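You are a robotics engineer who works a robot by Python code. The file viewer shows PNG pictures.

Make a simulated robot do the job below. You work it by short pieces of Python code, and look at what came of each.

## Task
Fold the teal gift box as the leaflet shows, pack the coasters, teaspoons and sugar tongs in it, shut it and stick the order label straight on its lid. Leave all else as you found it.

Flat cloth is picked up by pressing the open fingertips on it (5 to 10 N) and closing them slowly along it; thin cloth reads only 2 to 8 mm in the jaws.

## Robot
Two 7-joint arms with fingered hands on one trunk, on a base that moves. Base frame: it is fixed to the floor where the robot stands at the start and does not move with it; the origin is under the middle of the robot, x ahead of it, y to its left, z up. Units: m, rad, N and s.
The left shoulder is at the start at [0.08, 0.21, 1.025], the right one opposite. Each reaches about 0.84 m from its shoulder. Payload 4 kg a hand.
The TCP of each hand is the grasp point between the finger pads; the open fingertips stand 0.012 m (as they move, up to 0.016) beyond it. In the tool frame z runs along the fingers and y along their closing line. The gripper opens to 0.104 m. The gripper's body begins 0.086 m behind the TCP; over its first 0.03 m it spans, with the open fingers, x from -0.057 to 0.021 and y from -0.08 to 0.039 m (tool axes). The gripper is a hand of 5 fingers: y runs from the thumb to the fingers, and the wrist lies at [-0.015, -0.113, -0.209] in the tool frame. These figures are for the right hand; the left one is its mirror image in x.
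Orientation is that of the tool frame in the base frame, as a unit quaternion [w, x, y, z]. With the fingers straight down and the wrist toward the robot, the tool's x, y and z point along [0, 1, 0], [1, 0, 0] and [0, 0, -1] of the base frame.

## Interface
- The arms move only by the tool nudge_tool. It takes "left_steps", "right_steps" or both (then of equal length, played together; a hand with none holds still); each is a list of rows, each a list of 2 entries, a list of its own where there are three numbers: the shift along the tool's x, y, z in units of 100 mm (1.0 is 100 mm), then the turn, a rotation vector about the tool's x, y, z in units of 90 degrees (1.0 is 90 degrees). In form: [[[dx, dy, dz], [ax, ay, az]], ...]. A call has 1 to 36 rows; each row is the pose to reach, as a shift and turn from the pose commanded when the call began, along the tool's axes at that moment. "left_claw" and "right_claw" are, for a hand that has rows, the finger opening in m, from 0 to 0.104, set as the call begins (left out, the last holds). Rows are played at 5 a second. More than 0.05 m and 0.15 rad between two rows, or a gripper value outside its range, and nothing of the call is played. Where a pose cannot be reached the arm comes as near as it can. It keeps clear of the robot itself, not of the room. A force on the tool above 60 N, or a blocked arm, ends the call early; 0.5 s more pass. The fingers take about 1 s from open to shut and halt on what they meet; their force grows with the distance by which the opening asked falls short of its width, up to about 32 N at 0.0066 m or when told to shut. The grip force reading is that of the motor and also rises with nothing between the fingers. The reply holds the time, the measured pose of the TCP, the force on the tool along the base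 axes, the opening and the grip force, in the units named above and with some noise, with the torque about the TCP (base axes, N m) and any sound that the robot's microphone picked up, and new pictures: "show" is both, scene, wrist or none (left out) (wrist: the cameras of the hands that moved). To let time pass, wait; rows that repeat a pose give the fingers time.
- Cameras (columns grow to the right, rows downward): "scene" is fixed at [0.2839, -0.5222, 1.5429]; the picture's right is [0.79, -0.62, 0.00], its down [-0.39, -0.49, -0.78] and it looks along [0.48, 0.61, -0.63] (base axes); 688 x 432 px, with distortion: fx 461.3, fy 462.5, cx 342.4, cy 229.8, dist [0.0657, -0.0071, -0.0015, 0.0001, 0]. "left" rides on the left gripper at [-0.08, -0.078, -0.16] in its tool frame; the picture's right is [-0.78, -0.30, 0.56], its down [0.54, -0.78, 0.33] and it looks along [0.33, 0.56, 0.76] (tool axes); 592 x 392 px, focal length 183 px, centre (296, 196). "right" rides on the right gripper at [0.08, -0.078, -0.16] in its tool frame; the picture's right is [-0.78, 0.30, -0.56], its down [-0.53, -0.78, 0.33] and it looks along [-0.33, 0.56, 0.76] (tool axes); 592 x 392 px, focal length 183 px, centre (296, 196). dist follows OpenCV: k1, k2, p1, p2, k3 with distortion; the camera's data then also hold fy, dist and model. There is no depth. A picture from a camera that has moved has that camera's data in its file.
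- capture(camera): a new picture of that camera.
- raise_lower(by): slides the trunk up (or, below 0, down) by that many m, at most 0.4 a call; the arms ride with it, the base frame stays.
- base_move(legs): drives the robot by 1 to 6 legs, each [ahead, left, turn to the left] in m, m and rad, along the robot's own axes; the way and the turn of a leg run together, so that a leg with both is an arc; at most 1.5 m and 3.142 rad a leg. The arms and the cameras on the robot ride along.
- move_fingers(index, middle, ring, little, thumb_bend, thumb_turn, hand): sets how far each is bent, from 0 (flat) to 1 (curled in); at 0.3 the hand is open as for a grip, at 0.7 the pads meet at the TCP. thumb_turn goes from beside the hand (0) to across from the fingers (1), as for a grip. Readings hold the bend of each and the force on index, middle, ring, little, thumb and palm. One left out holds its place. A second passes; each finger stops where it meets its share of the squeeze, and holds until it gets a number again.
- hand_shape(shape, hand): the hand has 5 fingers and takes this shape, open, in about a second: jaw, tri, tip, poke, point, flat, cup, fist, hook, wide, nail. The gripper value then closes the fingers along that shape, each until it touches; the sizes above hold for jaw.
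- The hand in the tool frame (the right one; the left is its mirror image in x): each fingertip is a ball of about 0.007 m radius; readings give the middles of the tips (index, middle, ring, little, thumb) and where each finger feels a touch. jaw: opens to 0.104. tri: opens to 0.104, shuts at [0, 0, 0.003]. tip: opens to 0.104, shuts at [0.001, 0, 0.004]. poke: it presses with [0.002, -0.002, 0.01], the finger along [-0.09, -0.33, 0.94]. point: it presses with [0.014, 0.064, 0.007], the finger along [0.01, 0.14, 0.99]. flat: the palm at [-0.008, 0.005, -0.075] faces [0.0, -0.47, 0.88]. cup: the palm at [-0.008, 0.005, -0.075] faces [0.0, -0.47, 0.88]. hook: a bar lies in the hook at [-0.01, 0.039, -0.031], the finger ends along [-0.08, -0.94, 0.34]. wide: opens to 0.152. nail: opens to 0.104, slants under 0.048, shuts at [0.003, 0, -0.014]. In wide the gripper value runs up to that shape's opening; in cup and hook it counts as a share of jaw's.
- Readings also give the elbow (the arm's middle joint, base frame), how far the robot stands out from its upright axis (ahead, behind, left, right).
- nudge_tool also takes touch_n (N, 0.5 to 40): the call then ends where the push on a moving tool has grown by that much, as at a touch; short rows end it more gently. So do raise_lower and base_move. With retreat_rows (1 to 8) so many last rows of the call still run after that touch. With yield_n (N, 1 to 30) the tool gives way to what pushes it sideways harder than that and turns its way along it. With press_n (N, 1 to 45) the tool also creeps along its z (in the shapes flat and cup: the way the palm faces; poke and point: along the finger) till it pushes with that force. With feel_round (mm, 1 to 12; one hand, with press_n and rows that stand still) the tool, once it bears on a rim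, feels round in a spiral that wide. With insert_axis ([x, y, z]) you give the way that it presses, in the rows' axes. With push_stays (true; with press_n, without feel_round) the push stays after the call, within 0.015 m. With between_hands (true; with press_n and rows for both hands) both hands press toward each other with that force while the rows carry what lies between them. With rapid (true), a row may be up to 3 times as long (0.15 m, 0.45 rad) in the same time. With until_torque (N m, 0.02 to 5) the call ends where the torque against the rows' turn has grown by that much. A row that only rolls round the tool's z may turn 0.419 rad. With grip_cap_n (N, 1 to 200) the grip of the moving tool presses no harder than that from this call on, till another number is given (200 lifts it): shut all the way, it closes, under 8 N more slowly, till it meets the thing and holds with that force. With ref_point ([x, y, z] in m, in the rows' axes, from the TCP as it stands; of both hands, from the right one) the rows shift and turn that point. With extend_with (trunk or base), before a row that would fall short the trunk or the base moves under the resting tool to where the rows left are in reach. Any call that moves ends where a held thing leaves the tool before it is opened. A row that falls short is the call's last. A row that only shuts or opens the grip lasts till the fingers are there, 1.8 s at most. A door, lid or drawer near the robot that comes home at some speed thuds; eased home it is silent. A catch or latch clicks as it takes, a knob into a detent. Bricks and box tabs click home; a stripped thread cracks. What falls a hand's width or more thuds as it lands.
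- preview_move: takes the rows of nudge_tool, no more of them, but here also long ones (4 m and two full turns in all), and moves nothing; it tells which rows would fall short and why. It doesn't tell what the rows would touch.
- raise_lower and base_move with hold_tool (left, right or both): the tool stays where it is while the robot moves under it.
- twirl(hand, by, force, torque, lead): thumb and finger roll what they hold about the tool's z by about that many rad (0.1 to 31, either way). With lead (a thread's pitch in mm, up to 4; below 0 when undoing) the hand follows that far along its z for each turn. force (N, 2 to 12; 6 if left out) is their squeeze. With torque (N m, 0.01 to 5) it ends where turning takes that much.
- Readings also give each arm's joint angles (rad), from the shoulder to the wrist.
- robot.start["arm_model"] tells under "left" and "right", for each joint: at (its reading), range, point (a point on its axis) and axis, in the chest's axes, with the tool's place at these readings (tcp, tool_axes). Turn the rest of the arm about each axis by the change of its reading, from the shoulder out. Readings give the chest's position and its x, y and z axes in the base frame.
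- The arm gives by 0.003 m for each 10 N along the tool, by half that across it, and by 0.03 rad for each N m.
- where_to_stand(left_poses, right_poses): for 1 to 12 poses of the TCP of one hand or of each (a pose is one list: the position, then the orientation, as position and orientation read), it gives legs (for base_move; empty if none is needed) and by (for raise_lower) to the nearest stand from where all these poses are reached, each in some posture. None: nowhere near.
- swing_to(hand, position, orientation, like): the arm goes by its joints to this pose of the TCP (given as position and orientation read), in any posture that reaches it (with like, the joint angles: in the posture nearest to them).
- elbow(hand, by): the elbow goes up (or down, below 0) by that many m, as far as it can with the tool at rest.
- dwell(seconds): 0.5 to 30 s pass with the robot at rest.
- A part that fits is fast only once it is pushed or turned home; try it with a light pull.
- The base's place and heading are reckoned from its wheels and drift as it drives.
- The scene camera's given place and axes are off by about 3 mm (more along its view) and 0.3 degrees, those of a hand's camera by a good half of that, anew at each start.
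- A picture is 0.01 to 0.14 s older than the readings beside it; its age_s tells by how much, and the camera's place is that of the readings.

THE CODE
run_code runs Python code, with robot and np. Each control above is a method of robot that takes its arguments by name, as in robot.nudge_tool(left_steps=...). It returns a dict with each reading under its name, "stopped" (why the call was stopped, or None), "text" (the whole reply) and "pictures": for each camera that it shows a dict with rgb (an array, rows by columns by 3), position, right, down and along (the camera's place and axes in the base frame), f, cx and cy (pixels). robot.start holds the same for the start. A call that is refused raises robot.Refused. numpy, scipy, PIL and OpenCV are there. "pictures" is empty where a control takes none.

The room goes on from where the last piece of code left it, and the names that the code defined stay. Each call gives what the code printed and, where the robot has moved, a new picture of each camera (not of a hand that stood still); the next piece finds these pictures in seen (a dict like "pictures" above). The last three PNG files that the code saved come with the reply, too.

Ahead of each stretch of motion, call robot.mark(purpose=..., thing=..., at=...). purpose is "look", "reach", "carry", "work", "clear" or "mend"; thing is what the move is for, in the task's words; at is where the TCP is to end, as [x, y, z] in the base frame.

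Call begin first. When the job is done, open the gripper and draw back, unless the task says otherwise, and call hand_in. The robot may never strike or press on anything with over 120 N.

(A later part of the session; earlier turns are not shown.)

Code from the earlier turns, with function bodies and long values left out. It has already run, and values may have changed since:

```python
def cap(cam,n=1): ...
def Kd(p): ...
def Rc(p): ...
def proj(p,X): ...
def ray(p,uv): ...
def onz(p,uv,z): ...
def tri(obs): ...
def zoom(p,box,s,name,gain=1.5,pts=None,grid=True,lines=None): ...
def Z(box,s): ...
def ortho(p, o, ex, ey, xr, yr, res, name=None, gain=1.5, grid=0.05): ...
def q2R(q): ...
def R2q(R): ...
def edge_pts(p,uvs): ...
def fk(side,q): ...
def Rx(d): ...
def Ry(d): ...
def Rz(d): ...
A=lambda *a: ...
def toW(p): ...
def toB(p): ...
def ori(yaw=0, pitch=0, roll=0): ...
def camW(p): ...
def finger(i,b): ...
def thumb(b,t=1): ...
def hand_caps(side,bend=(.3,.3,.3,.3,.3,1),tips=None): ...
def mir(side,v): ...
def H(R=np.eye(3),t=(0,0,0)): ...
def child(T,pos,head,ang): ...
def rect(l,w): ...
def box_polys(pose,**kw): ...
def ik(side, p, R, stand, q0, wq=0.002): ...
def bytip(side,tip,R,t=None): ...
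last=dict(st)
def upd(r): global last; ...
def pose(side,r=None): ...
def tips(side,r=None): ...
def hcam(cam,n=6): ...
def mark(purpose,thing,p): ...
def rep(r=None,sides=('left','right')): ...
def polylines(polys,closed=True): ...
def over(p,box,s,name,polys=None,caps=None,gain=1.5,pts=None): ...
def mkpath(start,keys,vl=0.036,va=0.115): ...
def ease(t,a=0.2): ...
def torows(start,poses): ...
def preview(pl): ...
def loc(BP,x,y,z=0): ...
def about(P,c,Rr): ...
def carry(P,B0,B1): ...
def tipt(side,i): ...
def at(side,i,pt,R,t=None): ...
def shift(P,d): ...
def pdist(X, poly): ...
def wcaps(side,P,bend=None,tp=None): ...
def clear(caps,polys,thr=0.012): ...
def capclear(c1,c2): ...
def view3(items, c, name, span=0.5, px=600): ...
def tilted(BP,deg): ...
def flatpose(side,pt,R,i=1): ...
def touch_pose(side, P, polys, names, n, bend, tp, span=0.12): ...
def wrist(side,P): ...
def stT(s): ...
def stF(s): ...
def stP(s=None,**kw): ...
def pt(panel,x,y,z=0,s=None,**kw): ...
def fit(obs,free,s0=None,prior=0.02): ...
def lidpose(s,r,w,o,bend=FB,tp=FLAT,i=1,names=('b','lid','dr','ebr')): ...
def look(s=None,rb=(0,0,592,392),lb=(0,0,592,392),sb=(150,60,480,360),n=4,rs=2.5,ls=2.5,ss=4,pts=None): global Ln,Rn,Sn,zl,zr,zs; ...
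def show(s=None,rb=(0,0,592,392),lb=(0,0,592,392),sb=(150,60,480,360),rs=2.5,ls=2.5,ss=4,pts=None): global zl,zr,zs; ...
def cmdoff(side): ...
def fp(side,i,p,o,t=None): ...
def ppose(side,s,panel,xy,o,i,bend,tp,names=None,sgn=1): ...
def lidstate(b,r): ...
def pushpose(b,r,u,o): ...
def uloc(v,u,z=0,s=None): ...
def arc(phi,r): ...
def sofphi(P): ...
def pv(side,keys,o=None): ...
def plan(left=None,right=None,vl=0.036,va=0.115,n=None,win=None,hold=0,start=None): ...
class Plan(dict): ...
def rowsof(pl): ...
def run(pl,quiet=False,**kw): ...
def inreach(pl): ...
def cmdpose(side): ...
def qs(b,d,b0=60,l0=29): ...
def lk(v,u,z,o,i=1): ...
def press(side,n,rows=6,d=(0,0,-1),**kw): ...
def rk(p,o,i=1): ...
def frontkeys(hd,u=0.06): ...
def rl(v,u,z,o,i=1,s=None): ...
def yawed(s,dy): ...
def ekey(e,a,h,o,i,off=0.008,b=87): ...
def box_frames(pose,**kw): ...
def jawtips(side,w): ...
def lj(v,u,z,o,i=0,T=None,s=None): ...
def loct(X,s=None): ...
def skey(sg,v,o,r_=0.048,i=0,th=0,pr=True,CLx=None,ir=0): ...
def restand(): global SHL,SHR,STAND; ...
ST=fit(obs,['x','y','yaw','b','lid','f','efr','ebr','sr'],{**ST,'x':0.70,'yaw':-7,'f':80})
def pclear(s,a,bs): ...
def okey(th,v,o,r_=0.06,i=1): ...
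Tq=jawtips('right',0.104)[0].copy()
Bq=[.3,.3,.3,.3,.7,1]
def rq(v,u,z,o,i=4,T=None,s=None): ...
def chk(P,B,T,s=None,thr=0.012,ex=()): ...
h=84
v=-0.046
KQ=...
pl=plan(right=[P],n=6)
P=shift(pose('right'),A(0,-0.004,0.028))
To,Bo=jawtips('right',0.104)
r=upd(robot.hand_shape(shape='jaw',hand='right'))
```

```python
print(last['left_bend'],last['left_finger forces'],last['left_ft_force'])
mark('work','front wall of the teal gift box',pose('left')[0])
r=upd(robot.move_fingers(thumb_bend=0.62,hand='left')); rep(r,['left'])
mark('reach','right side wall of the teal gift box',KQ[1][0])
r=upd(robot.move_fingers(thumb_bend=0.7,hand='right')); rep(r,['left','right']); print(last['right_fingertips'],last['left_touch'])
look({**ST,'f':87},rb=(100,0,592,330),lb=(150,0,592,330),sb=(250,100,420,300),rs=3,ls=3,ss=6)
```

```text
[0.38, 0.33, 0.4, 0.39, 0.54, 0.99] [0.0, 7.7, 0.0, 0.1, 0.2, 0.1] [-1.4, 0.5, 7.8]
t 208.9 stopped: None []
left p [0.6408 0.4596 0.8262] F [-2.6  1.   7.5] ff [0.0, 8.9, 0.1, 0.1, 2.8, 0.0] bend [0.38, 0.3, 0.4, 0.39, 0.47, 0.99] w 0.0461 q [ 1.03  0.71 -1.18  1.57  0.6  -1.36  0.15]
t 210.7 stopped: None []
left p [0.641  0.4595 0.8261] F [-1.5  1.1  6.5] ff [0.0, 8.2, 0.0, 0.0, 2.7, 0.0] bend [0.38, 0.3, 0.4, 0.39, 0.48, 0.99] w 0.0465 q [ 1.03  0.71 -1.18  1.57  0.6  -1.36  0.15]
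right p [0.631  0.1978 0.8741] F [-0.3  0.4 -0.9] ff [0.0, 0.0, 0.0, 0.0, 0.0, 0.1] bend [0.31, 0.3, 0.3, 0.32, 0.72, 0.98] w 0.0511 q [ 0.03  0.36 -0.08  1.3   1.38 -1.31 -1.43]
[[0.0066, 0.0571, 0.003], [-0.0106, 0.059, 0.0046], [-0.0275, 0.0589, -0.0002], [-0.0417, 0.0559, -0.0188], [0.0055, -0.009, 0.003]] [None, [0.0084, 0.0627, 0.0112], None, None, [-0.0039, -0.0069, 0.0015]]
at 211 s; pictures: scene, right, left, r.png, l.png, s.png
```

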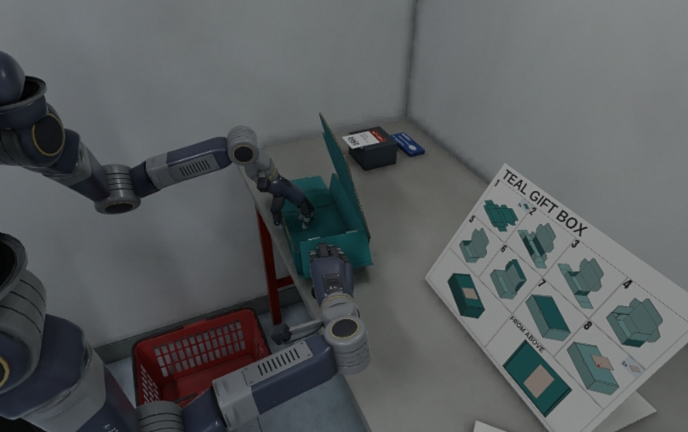

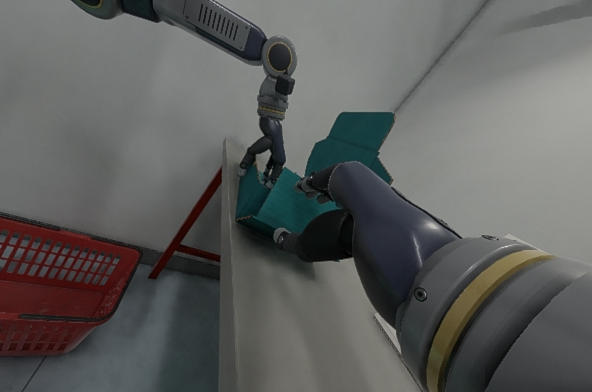

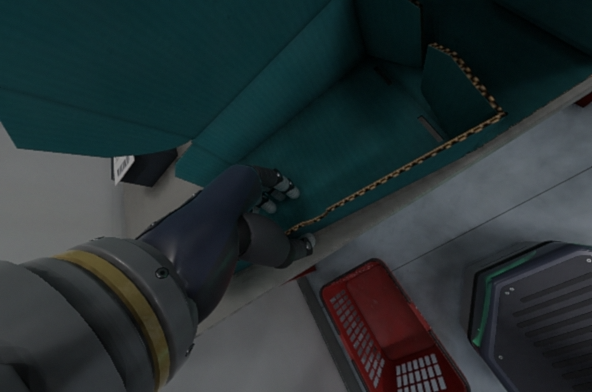

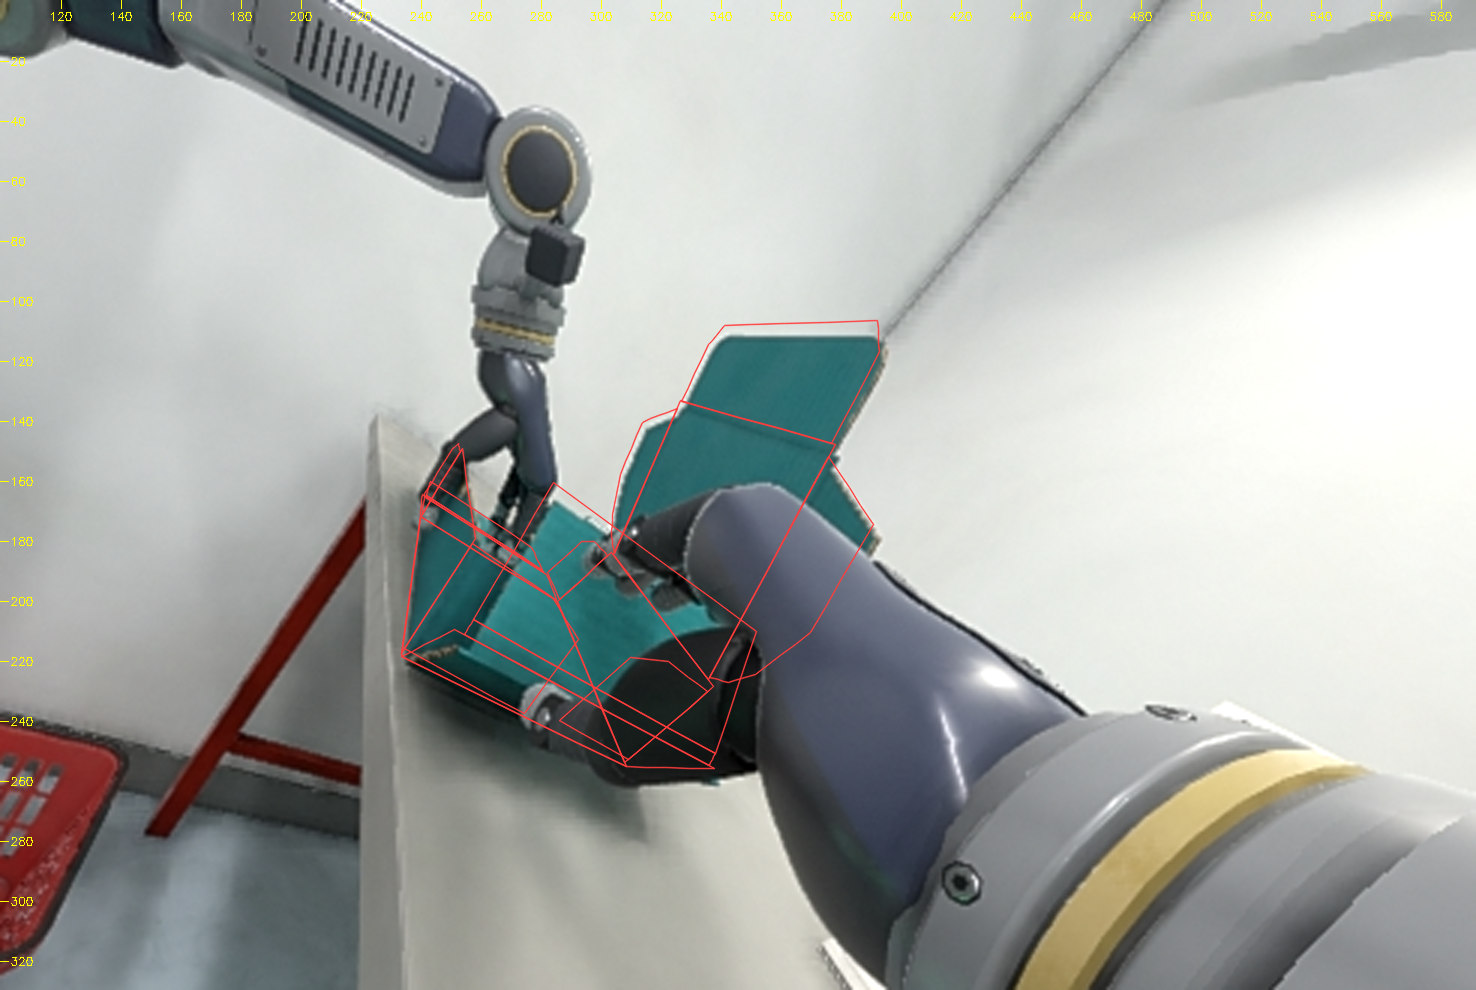

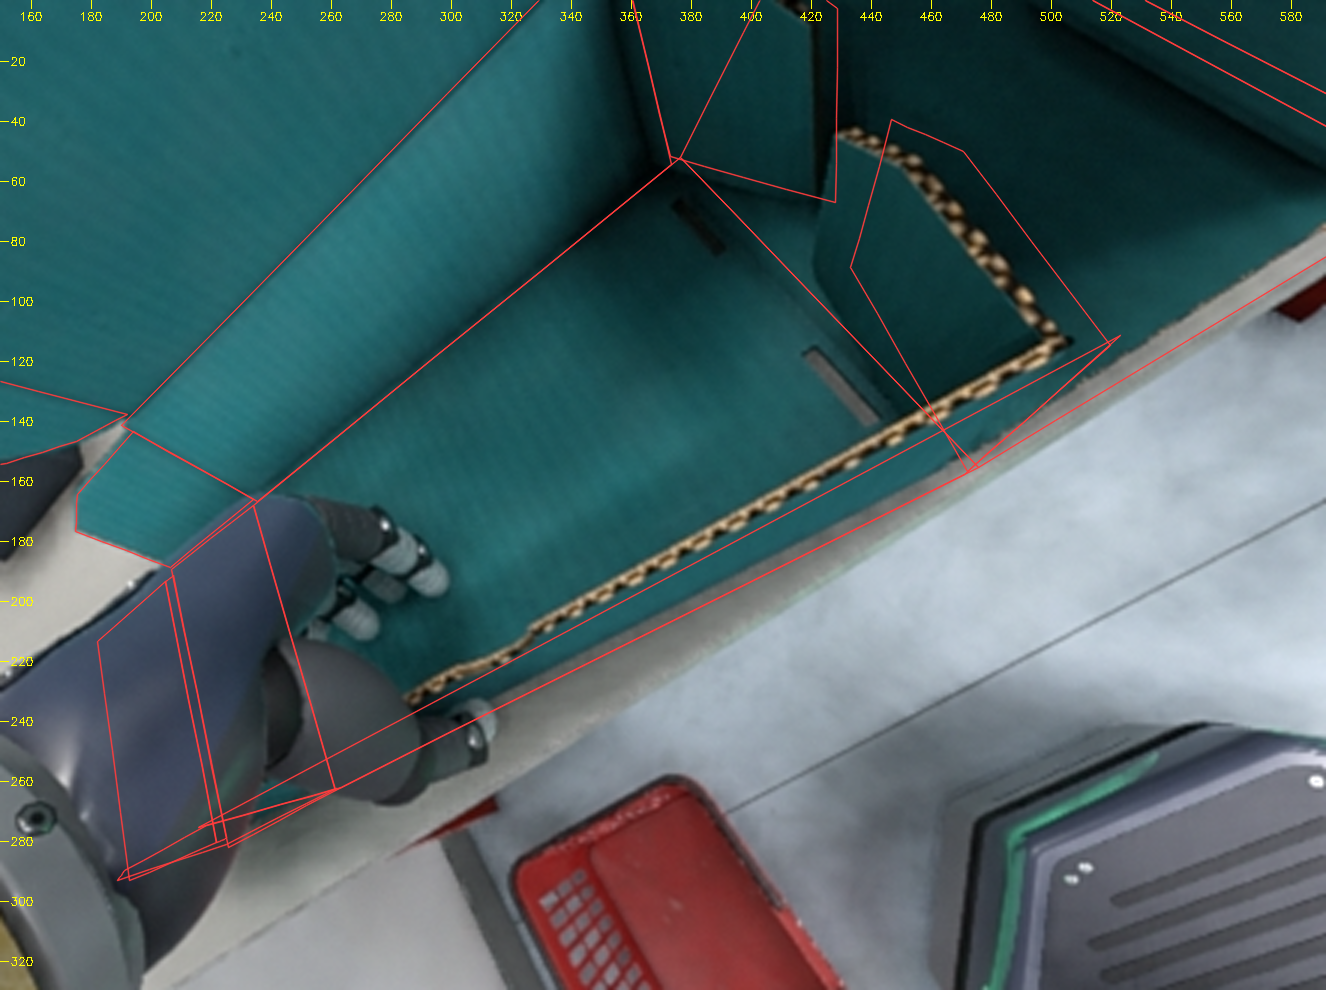

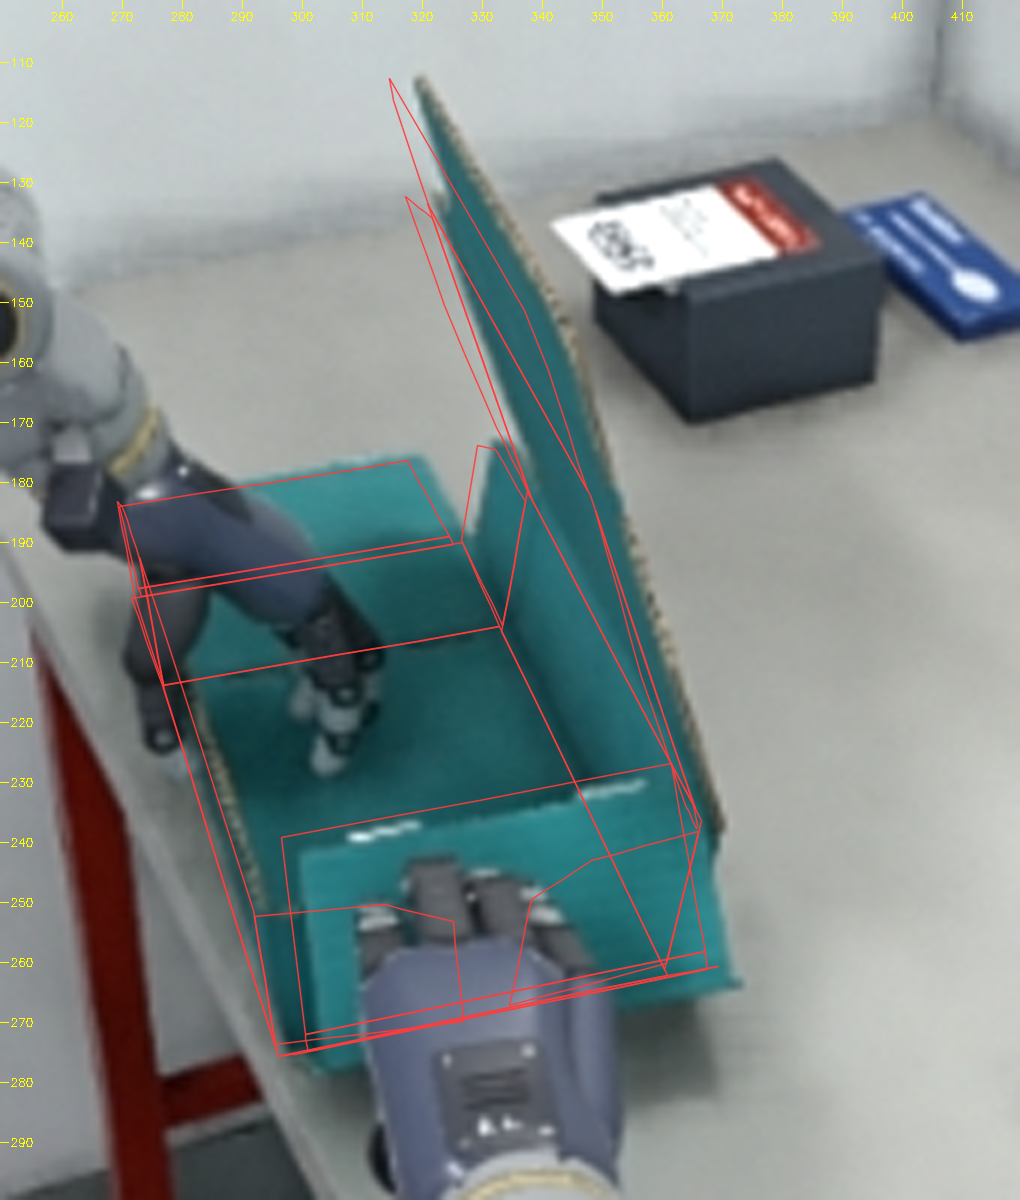

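```python
mark('work','floor of the teal gift box',pose('left')[0])
r=press('left',20,rows=4); print(last['left_touch'],[loct(t) for t in tips('left')])
ST.update(x=ST['x']+0.007,y=ST['y']-0.004,f=90)
look(ST,rb=(200,90,420,290),lb=(150,0,592,330),sb=(250,100,420,300),rs=6,ls=3,ss=6)
```

```text
t 211.9 stopped: None []
left p [0.6418 0.459  0.8234] F [-3.4  0.5 19.4] ff [0.0, 17.5, 0.0, 0.0, 3.7, 0.1] bend [0.38, 0.31, 0.4, 0.39, 0.48, 0.99] w 0.0474 q [ 1.04  0.69 -1.18  1.57  0.58 -1.34  0.14]
["left joints allow a turn about the tool's z of: [2.094, -2.618]"]
 err left [ 0.9 -0.5 -2.7] mm [ 0.2 -1.  -0.1] rows 4
[None, [0.0078, 0.0602, 0.0106], None, None, [-0.0037, -0.008, 0.0008]] [array([-0.021,  0.035,  0.012]), array([-0.013,  0.056,  0.011]), array([-0.023,  0.072,  0.016]), array([-0.021,  0.086,  0.03 ]), array([-0.082,  0.036,  0.021])]
at 212 s; pictures: scene, r.png, l.png, s.png
```

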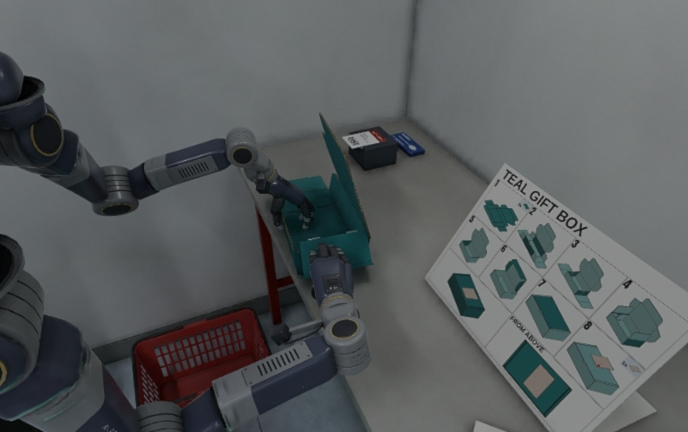

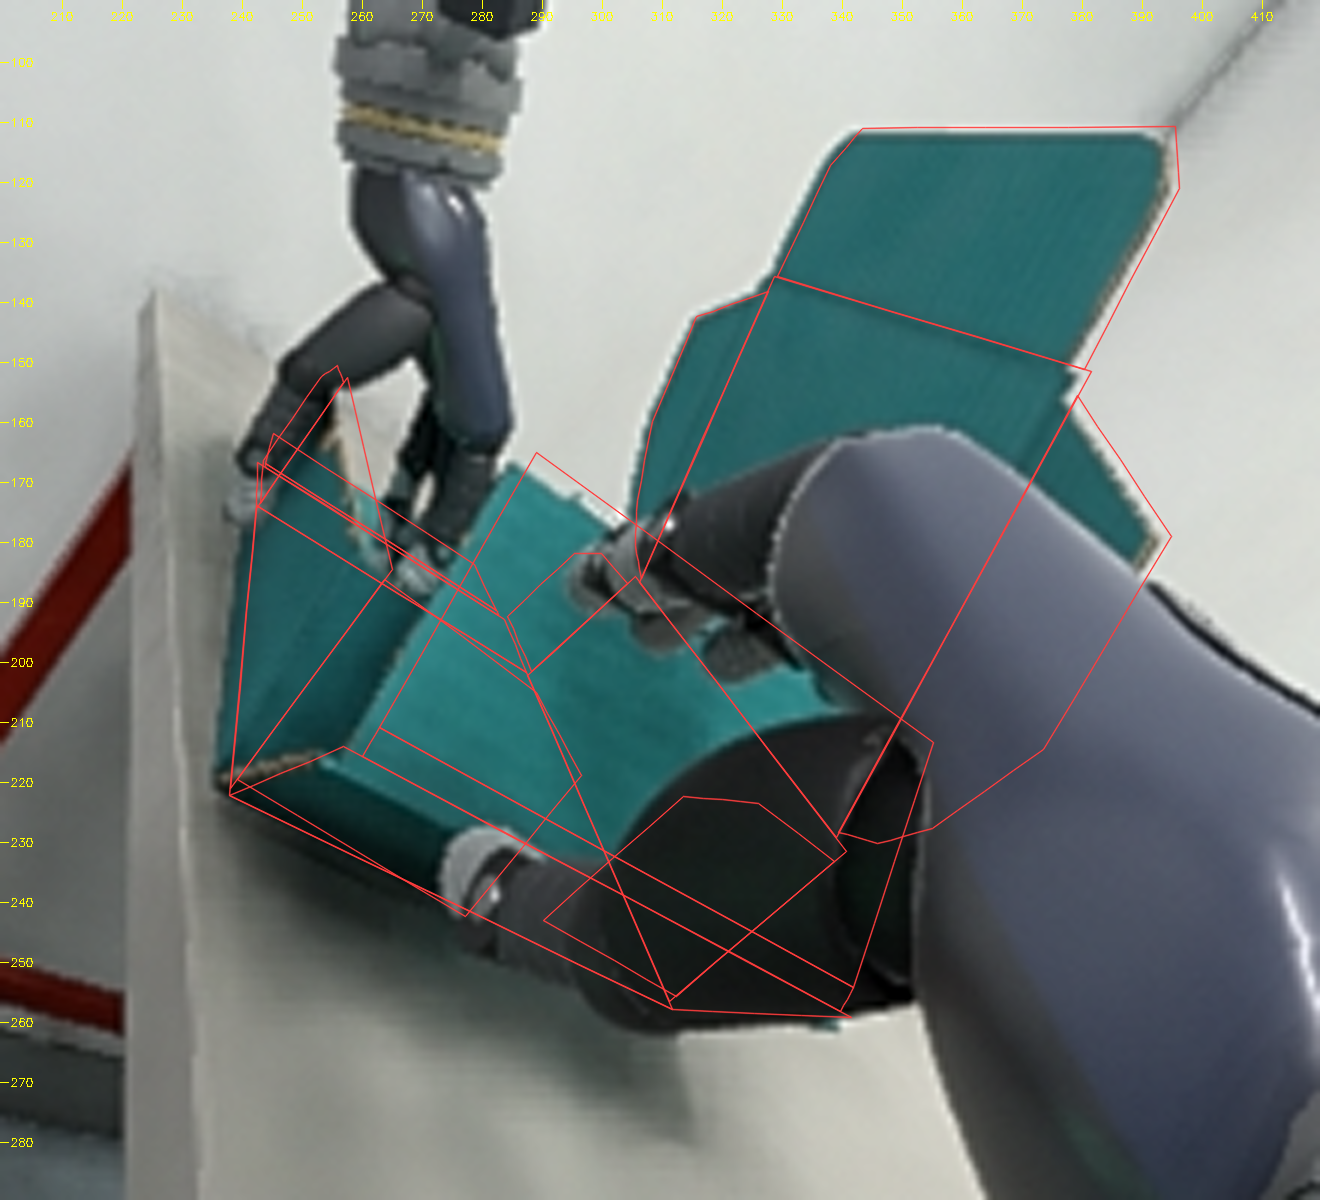

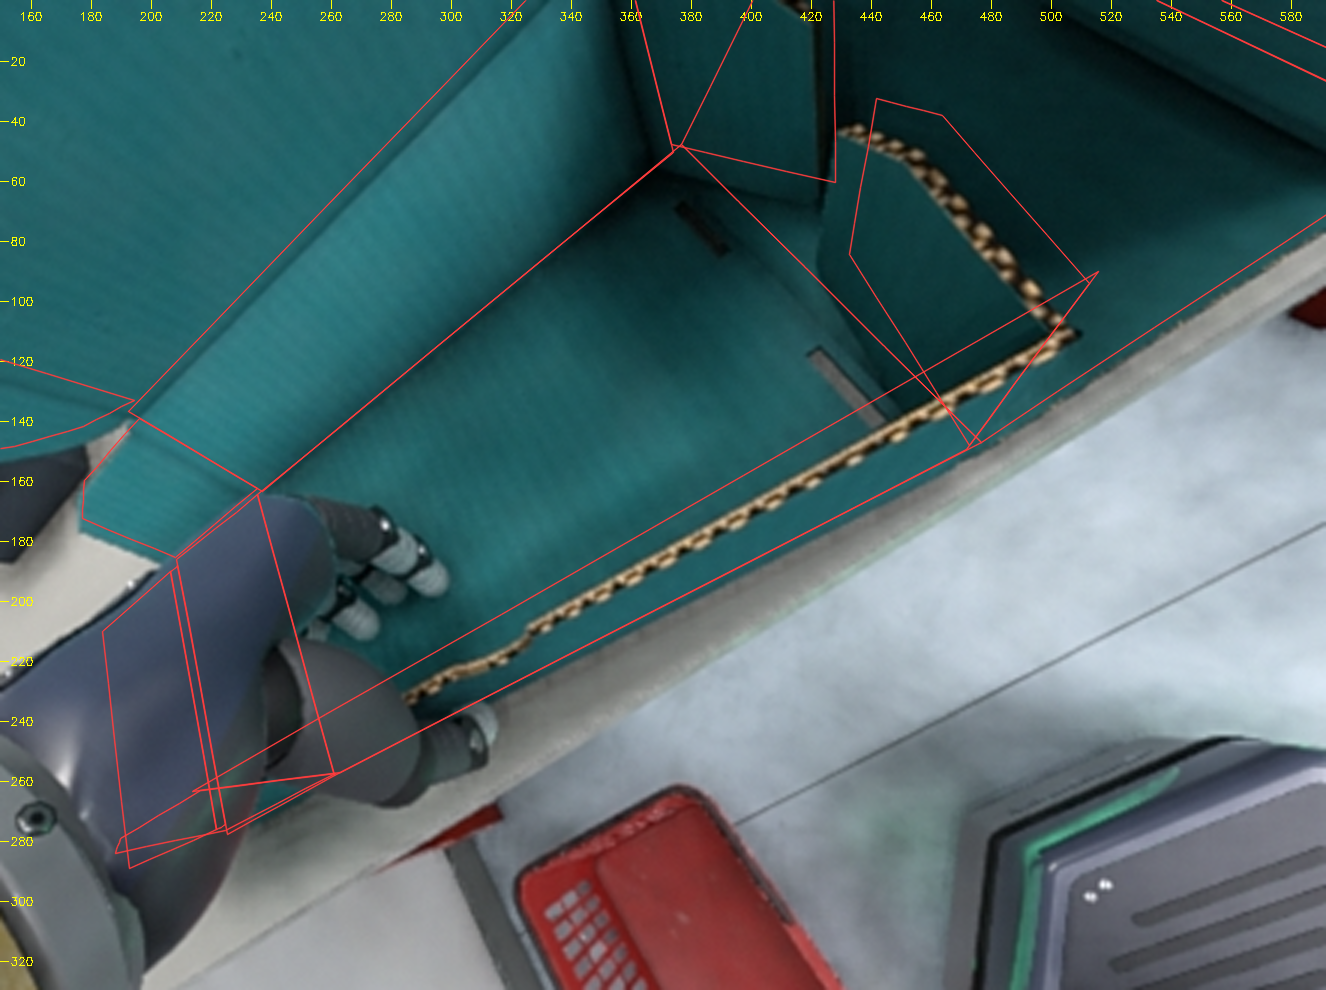

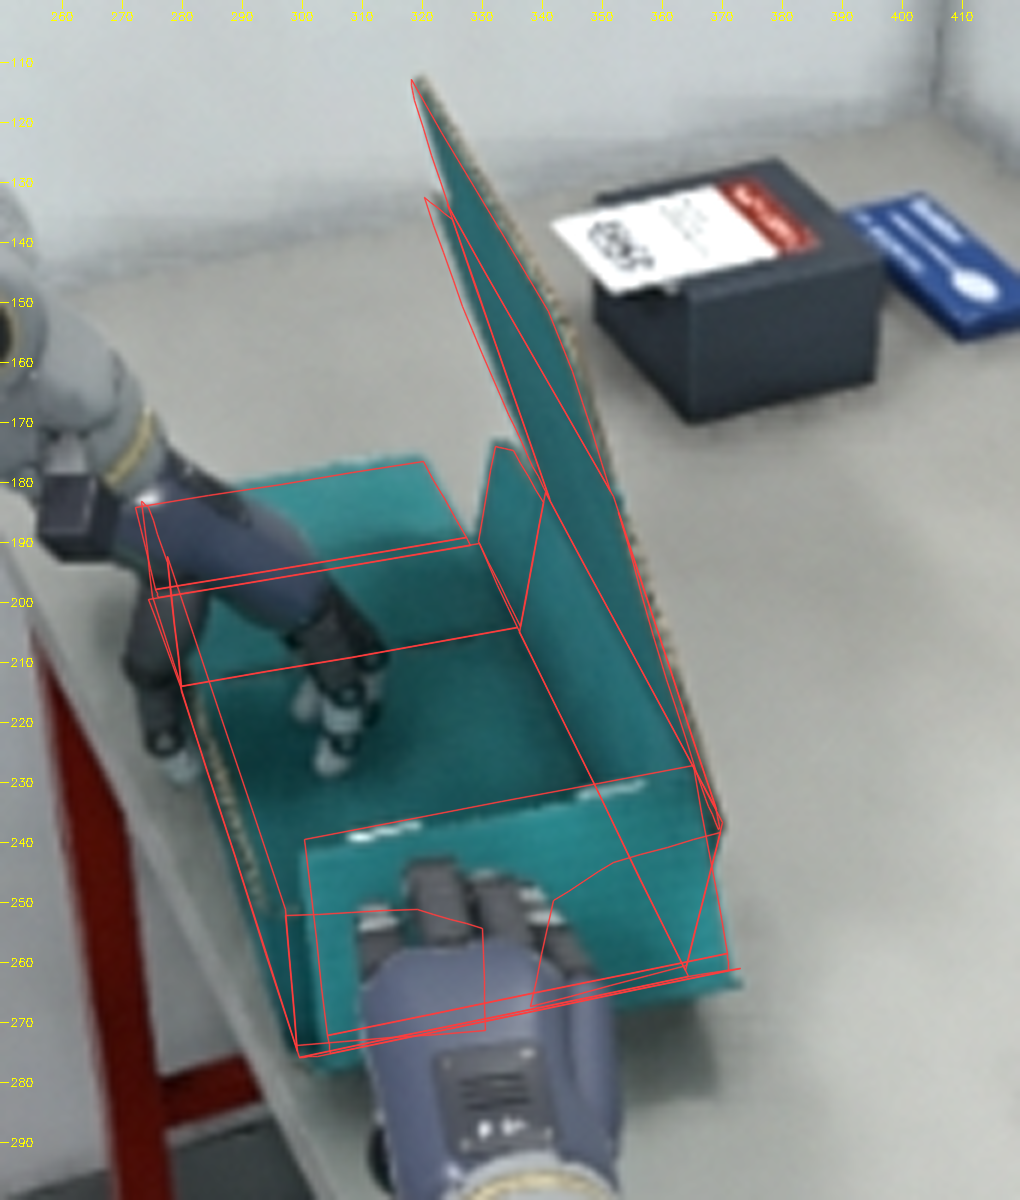

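```python
ST.update(x=0.709,y=0.4065,f=87,orr=42,efr=83,ebr=78)
Tq=np.array(last['right_fingertips']); Bq=list(last['right_bend'])
KQ=[rq(v,-0.212,0.043,(h,42,0)),rq(v,-0.192,0.033,(h,43,0)),rq(v,-0.160,0.035,(h,43,0)),rq(v,-0.134,0.038,(h,37,0)),rq(v,-0.132,0.040,(h,24,0))]
for P in KQ: print([loct(P[0]+P[1]@t) for t in Tq[[0,1,4]]],chk(P,Bq,Tq,{**ST,'b':88},0.015,ex=('orr','sr','ir','efr')))
mark('work','right side wall of the teal gift box',KQ[-1][0])
pl=plan(right=KQ,vl=0.012,va=0.07); print(len(pl['right'])); assert inreach(pl)
r=run(pl); rep(r,['left']); print(last['right_touch'],[loct(t) for t in tips('right')])
look({**ST,'orr':89,'sr':85,'ir':20,'b':86,'efr':90,'ebr':90},rb=(150,60,450,330),lb=(150,0,592,330),sb=(250,100,420,300),rs=4.5,ls=3,ss=6)
```

```text
[array([-0.042, -0.163,  0.087]), array([-0.025, -0.162,  0.087]), array([-0.046, -0.212,  0.043])] {}
[array([-0.042, -0.144,  0.078]), array([-0.025, -0.143,  0.078]), array([-0.046, -0.192,  0.033])] {}
[array([-0.042, -0.112,  0.08 ]), array([-0.025, -0.111,  0.08 ]), array([-0.046, -0.16 ,  0.035])] {}
[array([-0.042, -0.081,  0.078]), array([-0.024, -0.081,  0.078]), array([-0.046, -0.134,  0.038])] {}
[array([-0.041, -0.072,  0.067]), array([-0.023, -0.071,  0.066]), array([-0.046, -0.132,  0.04 ])] {}
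16
t 215.5 stopped: None []
right p [0.6541 0.2888 0.8523] F [-0.4 -2.   6.8] ff [3.0, 3.5, 0.1, 0.0, 1.2, 0.1] bend [0.29, 0.29, 0.3, 0.32, 0.73, 1.0] w 0.0533 q [-0.17  0.56 -0.24  1.16  1.06 -1.11 -1.12]
["right joints allow a turn about the tool's z of: [3.665, -1.396]"]
 err right [0.2 1.9 5.7] mm [ 1.  -0.4 -0.1] rows 16
t 215.5 stopped: None []
left p [0.6417 0.4591 0.8229] F [-3.7 -0.5 20.6] ff [0.0, 18.8, 0.0, 0.0, 2.9, 0.0] bend [0.38, 0.31, 0.4, 0.39, 0.48, 1.0] w 0.0465 q [ 1.04  0.69 -1.18  1.57  0.58 -1.33  0.14]
["right joints allow a turn about the tool's z of: [3.665, -1.396]"]
[[0.0055, 0.057, 0.0066], [-0.0114, 0.0595, 0.0081], None, None, [0.002, -0.0015, 0.0062]] [array([-0.04 , -0.068,  0.076]), array([-0.023, -0.067,  0.075]), array([-0.007, -0.073,  0.078]), array([ 0.006, -0.086,  0.093]), array([-0.042, -0.129,  0.046])]
at 215 s; pictures: scene, right, r.png, l.png, s.png
```

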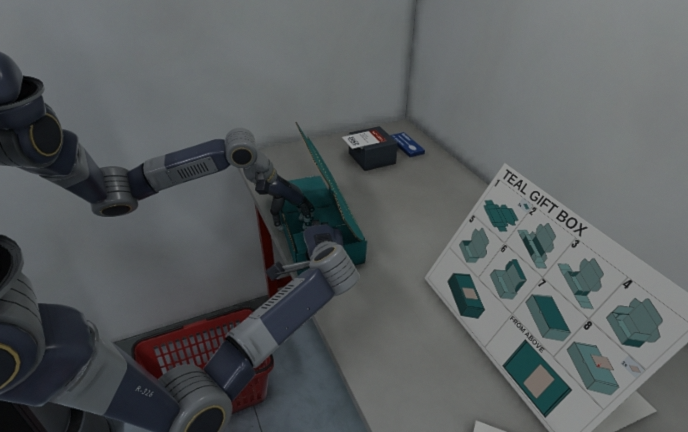

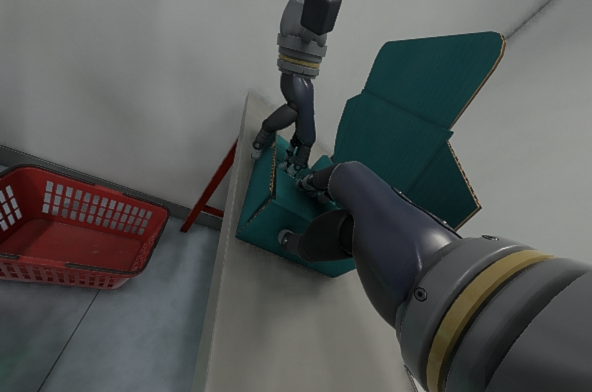

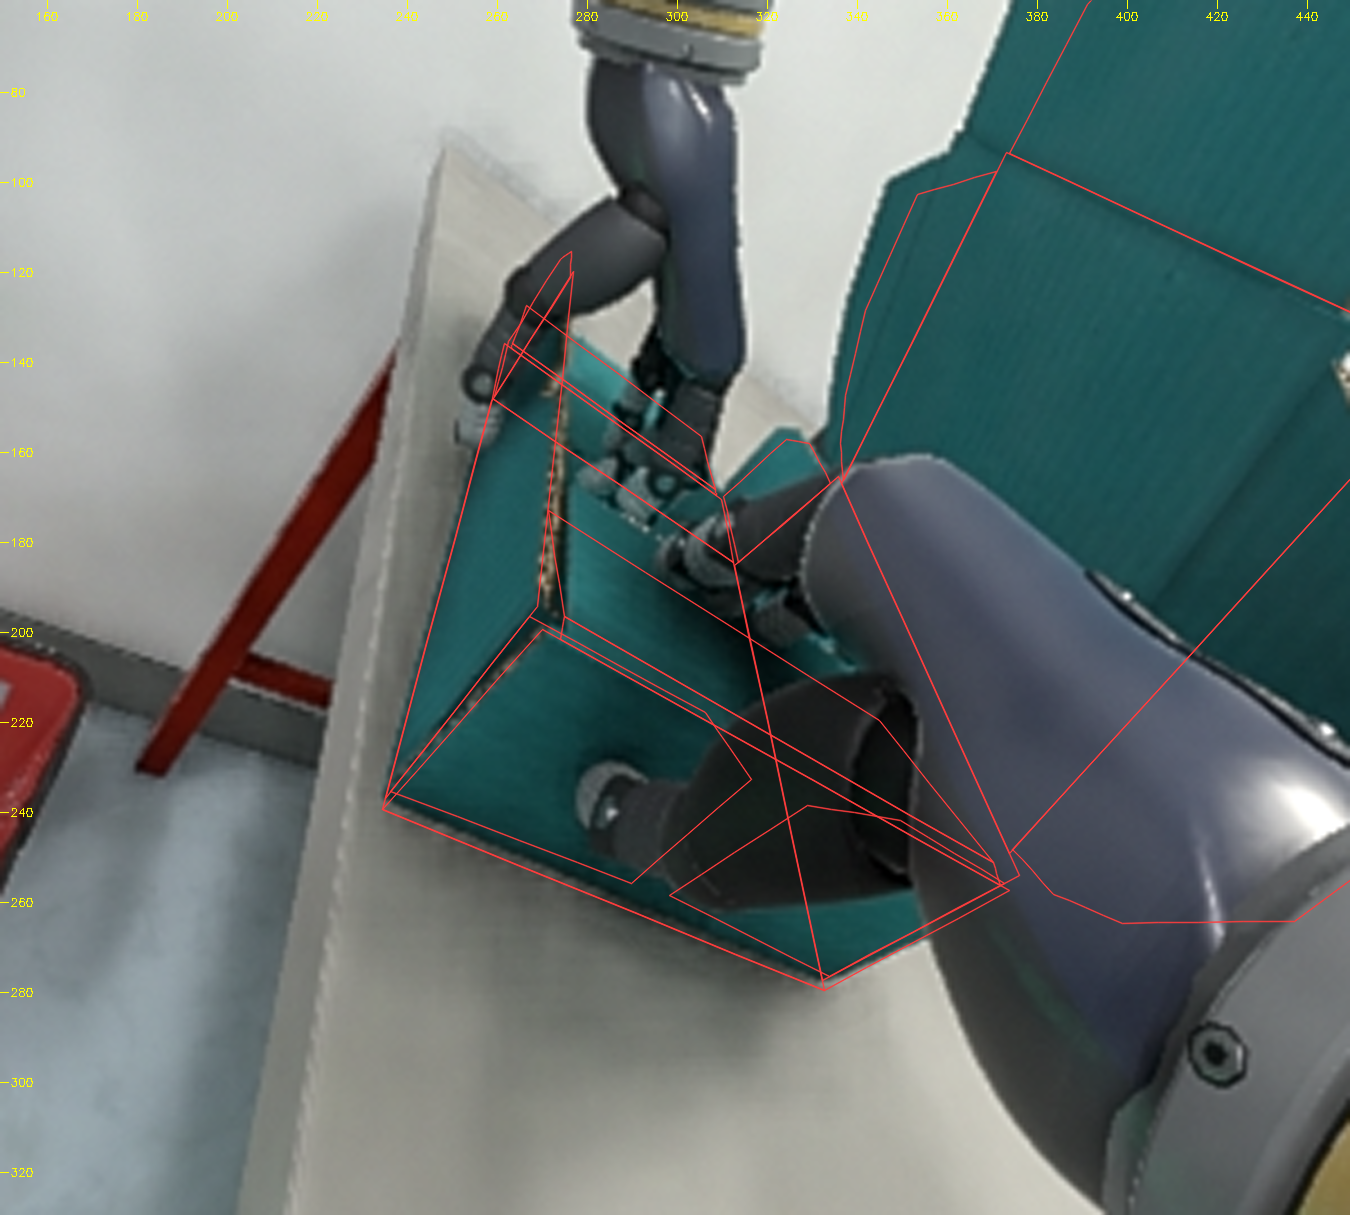

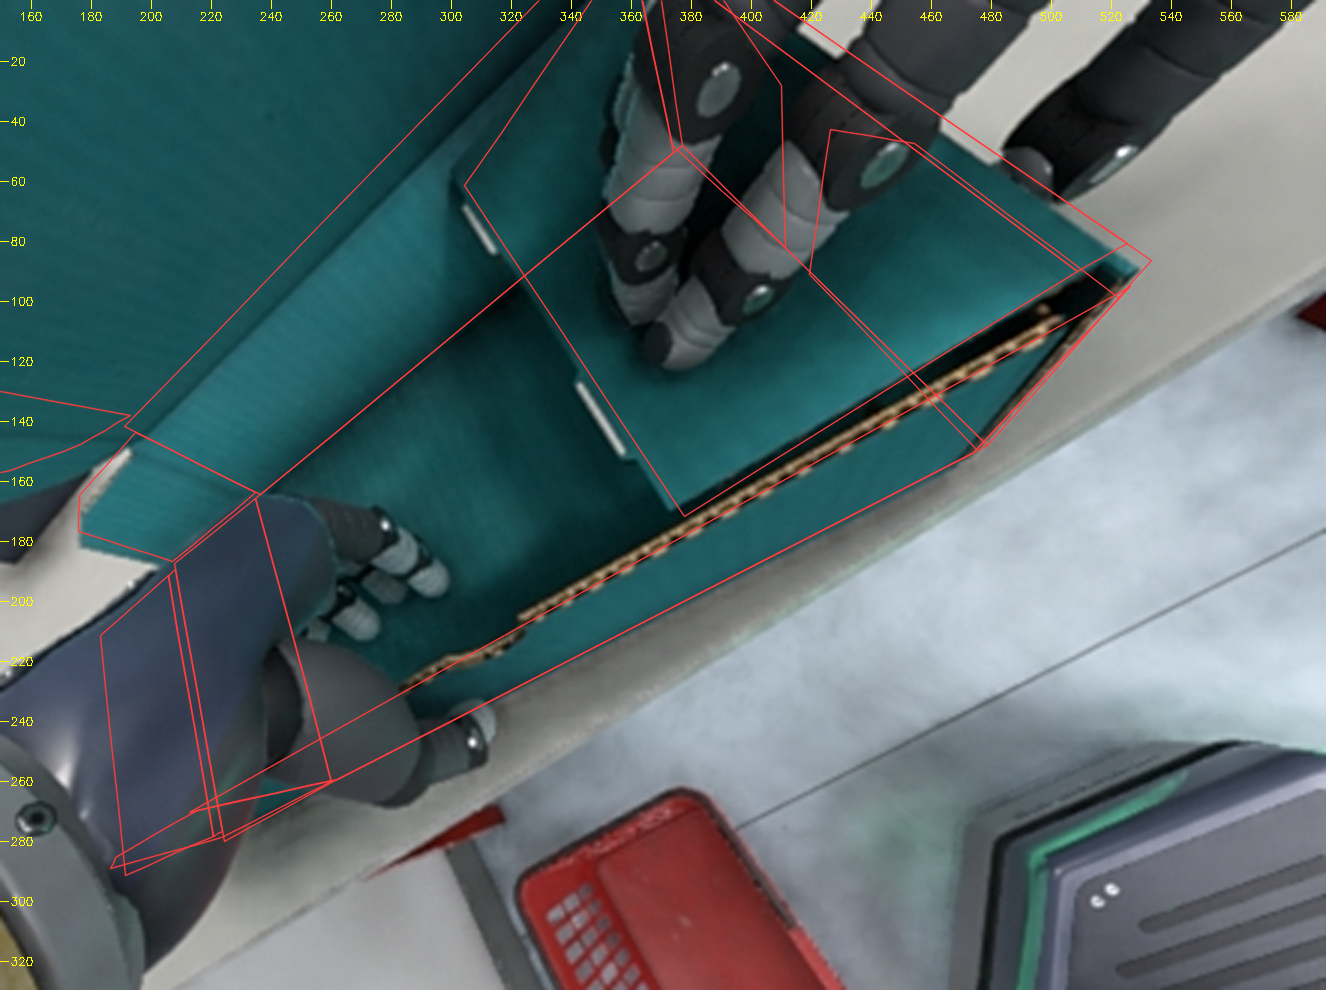

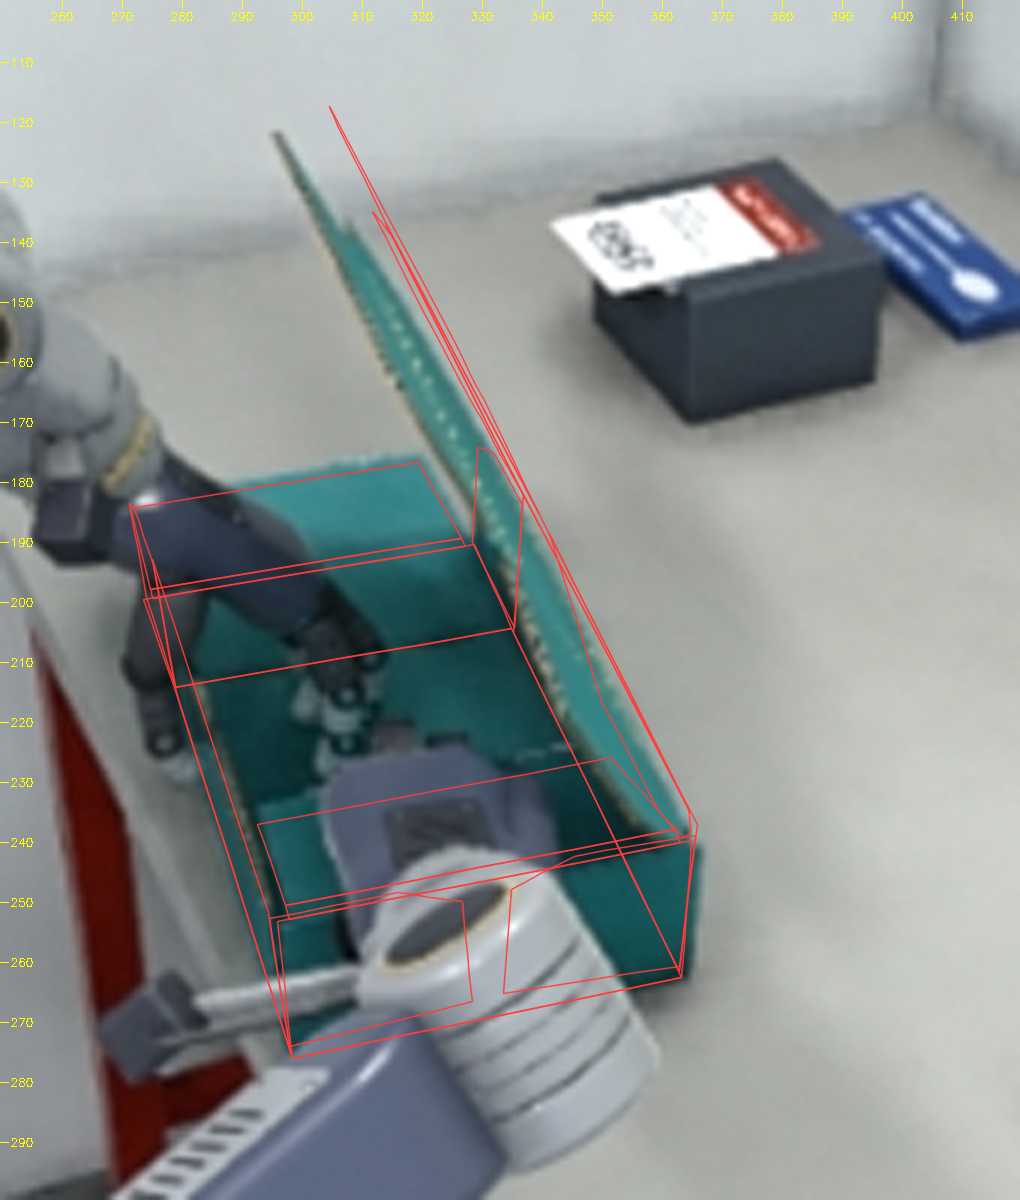

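```python
ST.update(b=90,f=89,orr=90,sr=90,ir=8,efr=92,ebr=92,lid=27,x=0.7095)
KR=[rq(v,-0.132,0.039,(h,14,0)),rq(v,-0.132,0.038,(h,3,0))]
for P in KR: print([loct(P[0]+P[1]@t) for t in Tq[[0,1,4]]],chk(P,Bq,Tq,ST,0.015,ex=('orr','sr','ir','efr')))
mark('work','right inner wall of the teal gift box',KR[-1][0])
pl=plan(right=KR,vl=0.008,va=0.06,start={'right':KQ[-1]}); print(len(pl['right'])); assert inreach(pl)
r=run(pl,touch_n=14); rep(r,['left']); print(last['right_touch'],[loct(t) for t in tips('right')])
look({**ST,'ir':40},rb=(150,60,450,330),lb=(150,0,592,330),sb=(250,100,420,300),rs=4.5,ls=3,ss=6)
```

```text
[array([-0.04 , -0.068,  0.055]), array([-0.023, -0.068,  0.054]), array([-0.046, -0.132,  0.039])] {}
[array([-0.04 , -0.066,  0.041]), array([-0.023, -0.066,  0.04 ]), array([-0.046, -0.132,  0.038])] {'flange/dr': 12}
8
t 217.1 stopped: stopped in row 5 (right hand): the force on the tool changed by as much as was asked; the commanded pose now lies on the row's line, as far along as the tool got []
right p [0.6568 0.2877 0.8597] F [-3.2 -2.4  4.4] ff [2.1, 1.4, 0.0, 0.1, 3.5, 0.0] bend [0.3, 0.29, 0.3, 0.32, 0.78, 1.0] w 0.0523 q [-0.18  0.64 -0.28  1.16  0.93 -1.17 -0.98]
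["right joints allow a turn about the tool's z of: [3.316, -1.222]", "stopped in row 5 (right hand): the force on the tool changed by as much as was asked; the commanded pose now lies on the row's line, as far along as the tool got"]
 err right [ 2.  -0.9 18. ] mm [14.5 -4.   0.2] rows 8
t 217.1 stopped: stopped in row 5 (right hand): the force on the tool changed by as much as was asked; the commanded pose now lies on the row's line, as far along as the tool got []
left p [0.6423 0.4598 0.8239] F [-3.5  0.4 20.3] ff [0.1, 18.5, 0.0, 0.0, 3.1, 0.0] bend [0.38, 0.31, 0.4, 0.39, 0.48, 1.0] w 0.0462 q [ 1.04  0.69 -1.18  1.57  0.58 -1.33  0.14]
["right joints allow a turn about the tool's z of: [3.316, -1.222]", "stopped in row 5 (right hand): the force on the tool changed by as much as was asked; the commanded pose now lies on the row's line, as far along as the tool got"]
[[0.0068, 0.0568, 0.008], [-0.0107, 0.0579, 0.0092], None, None, [0.0036, -0.0029, 0.0055]] [array([-0.039, -0.068,  0.075]), array([-0.02 , -0.066,  0.076]), array([-0.005, -0.071,  0.079]), array([ 0.008, -0.082,  0.095]), array([-0.04 , -0.13 ,  0.054])]
at 217 s; pictures: scene, right, r.png, l.png, s.png
```

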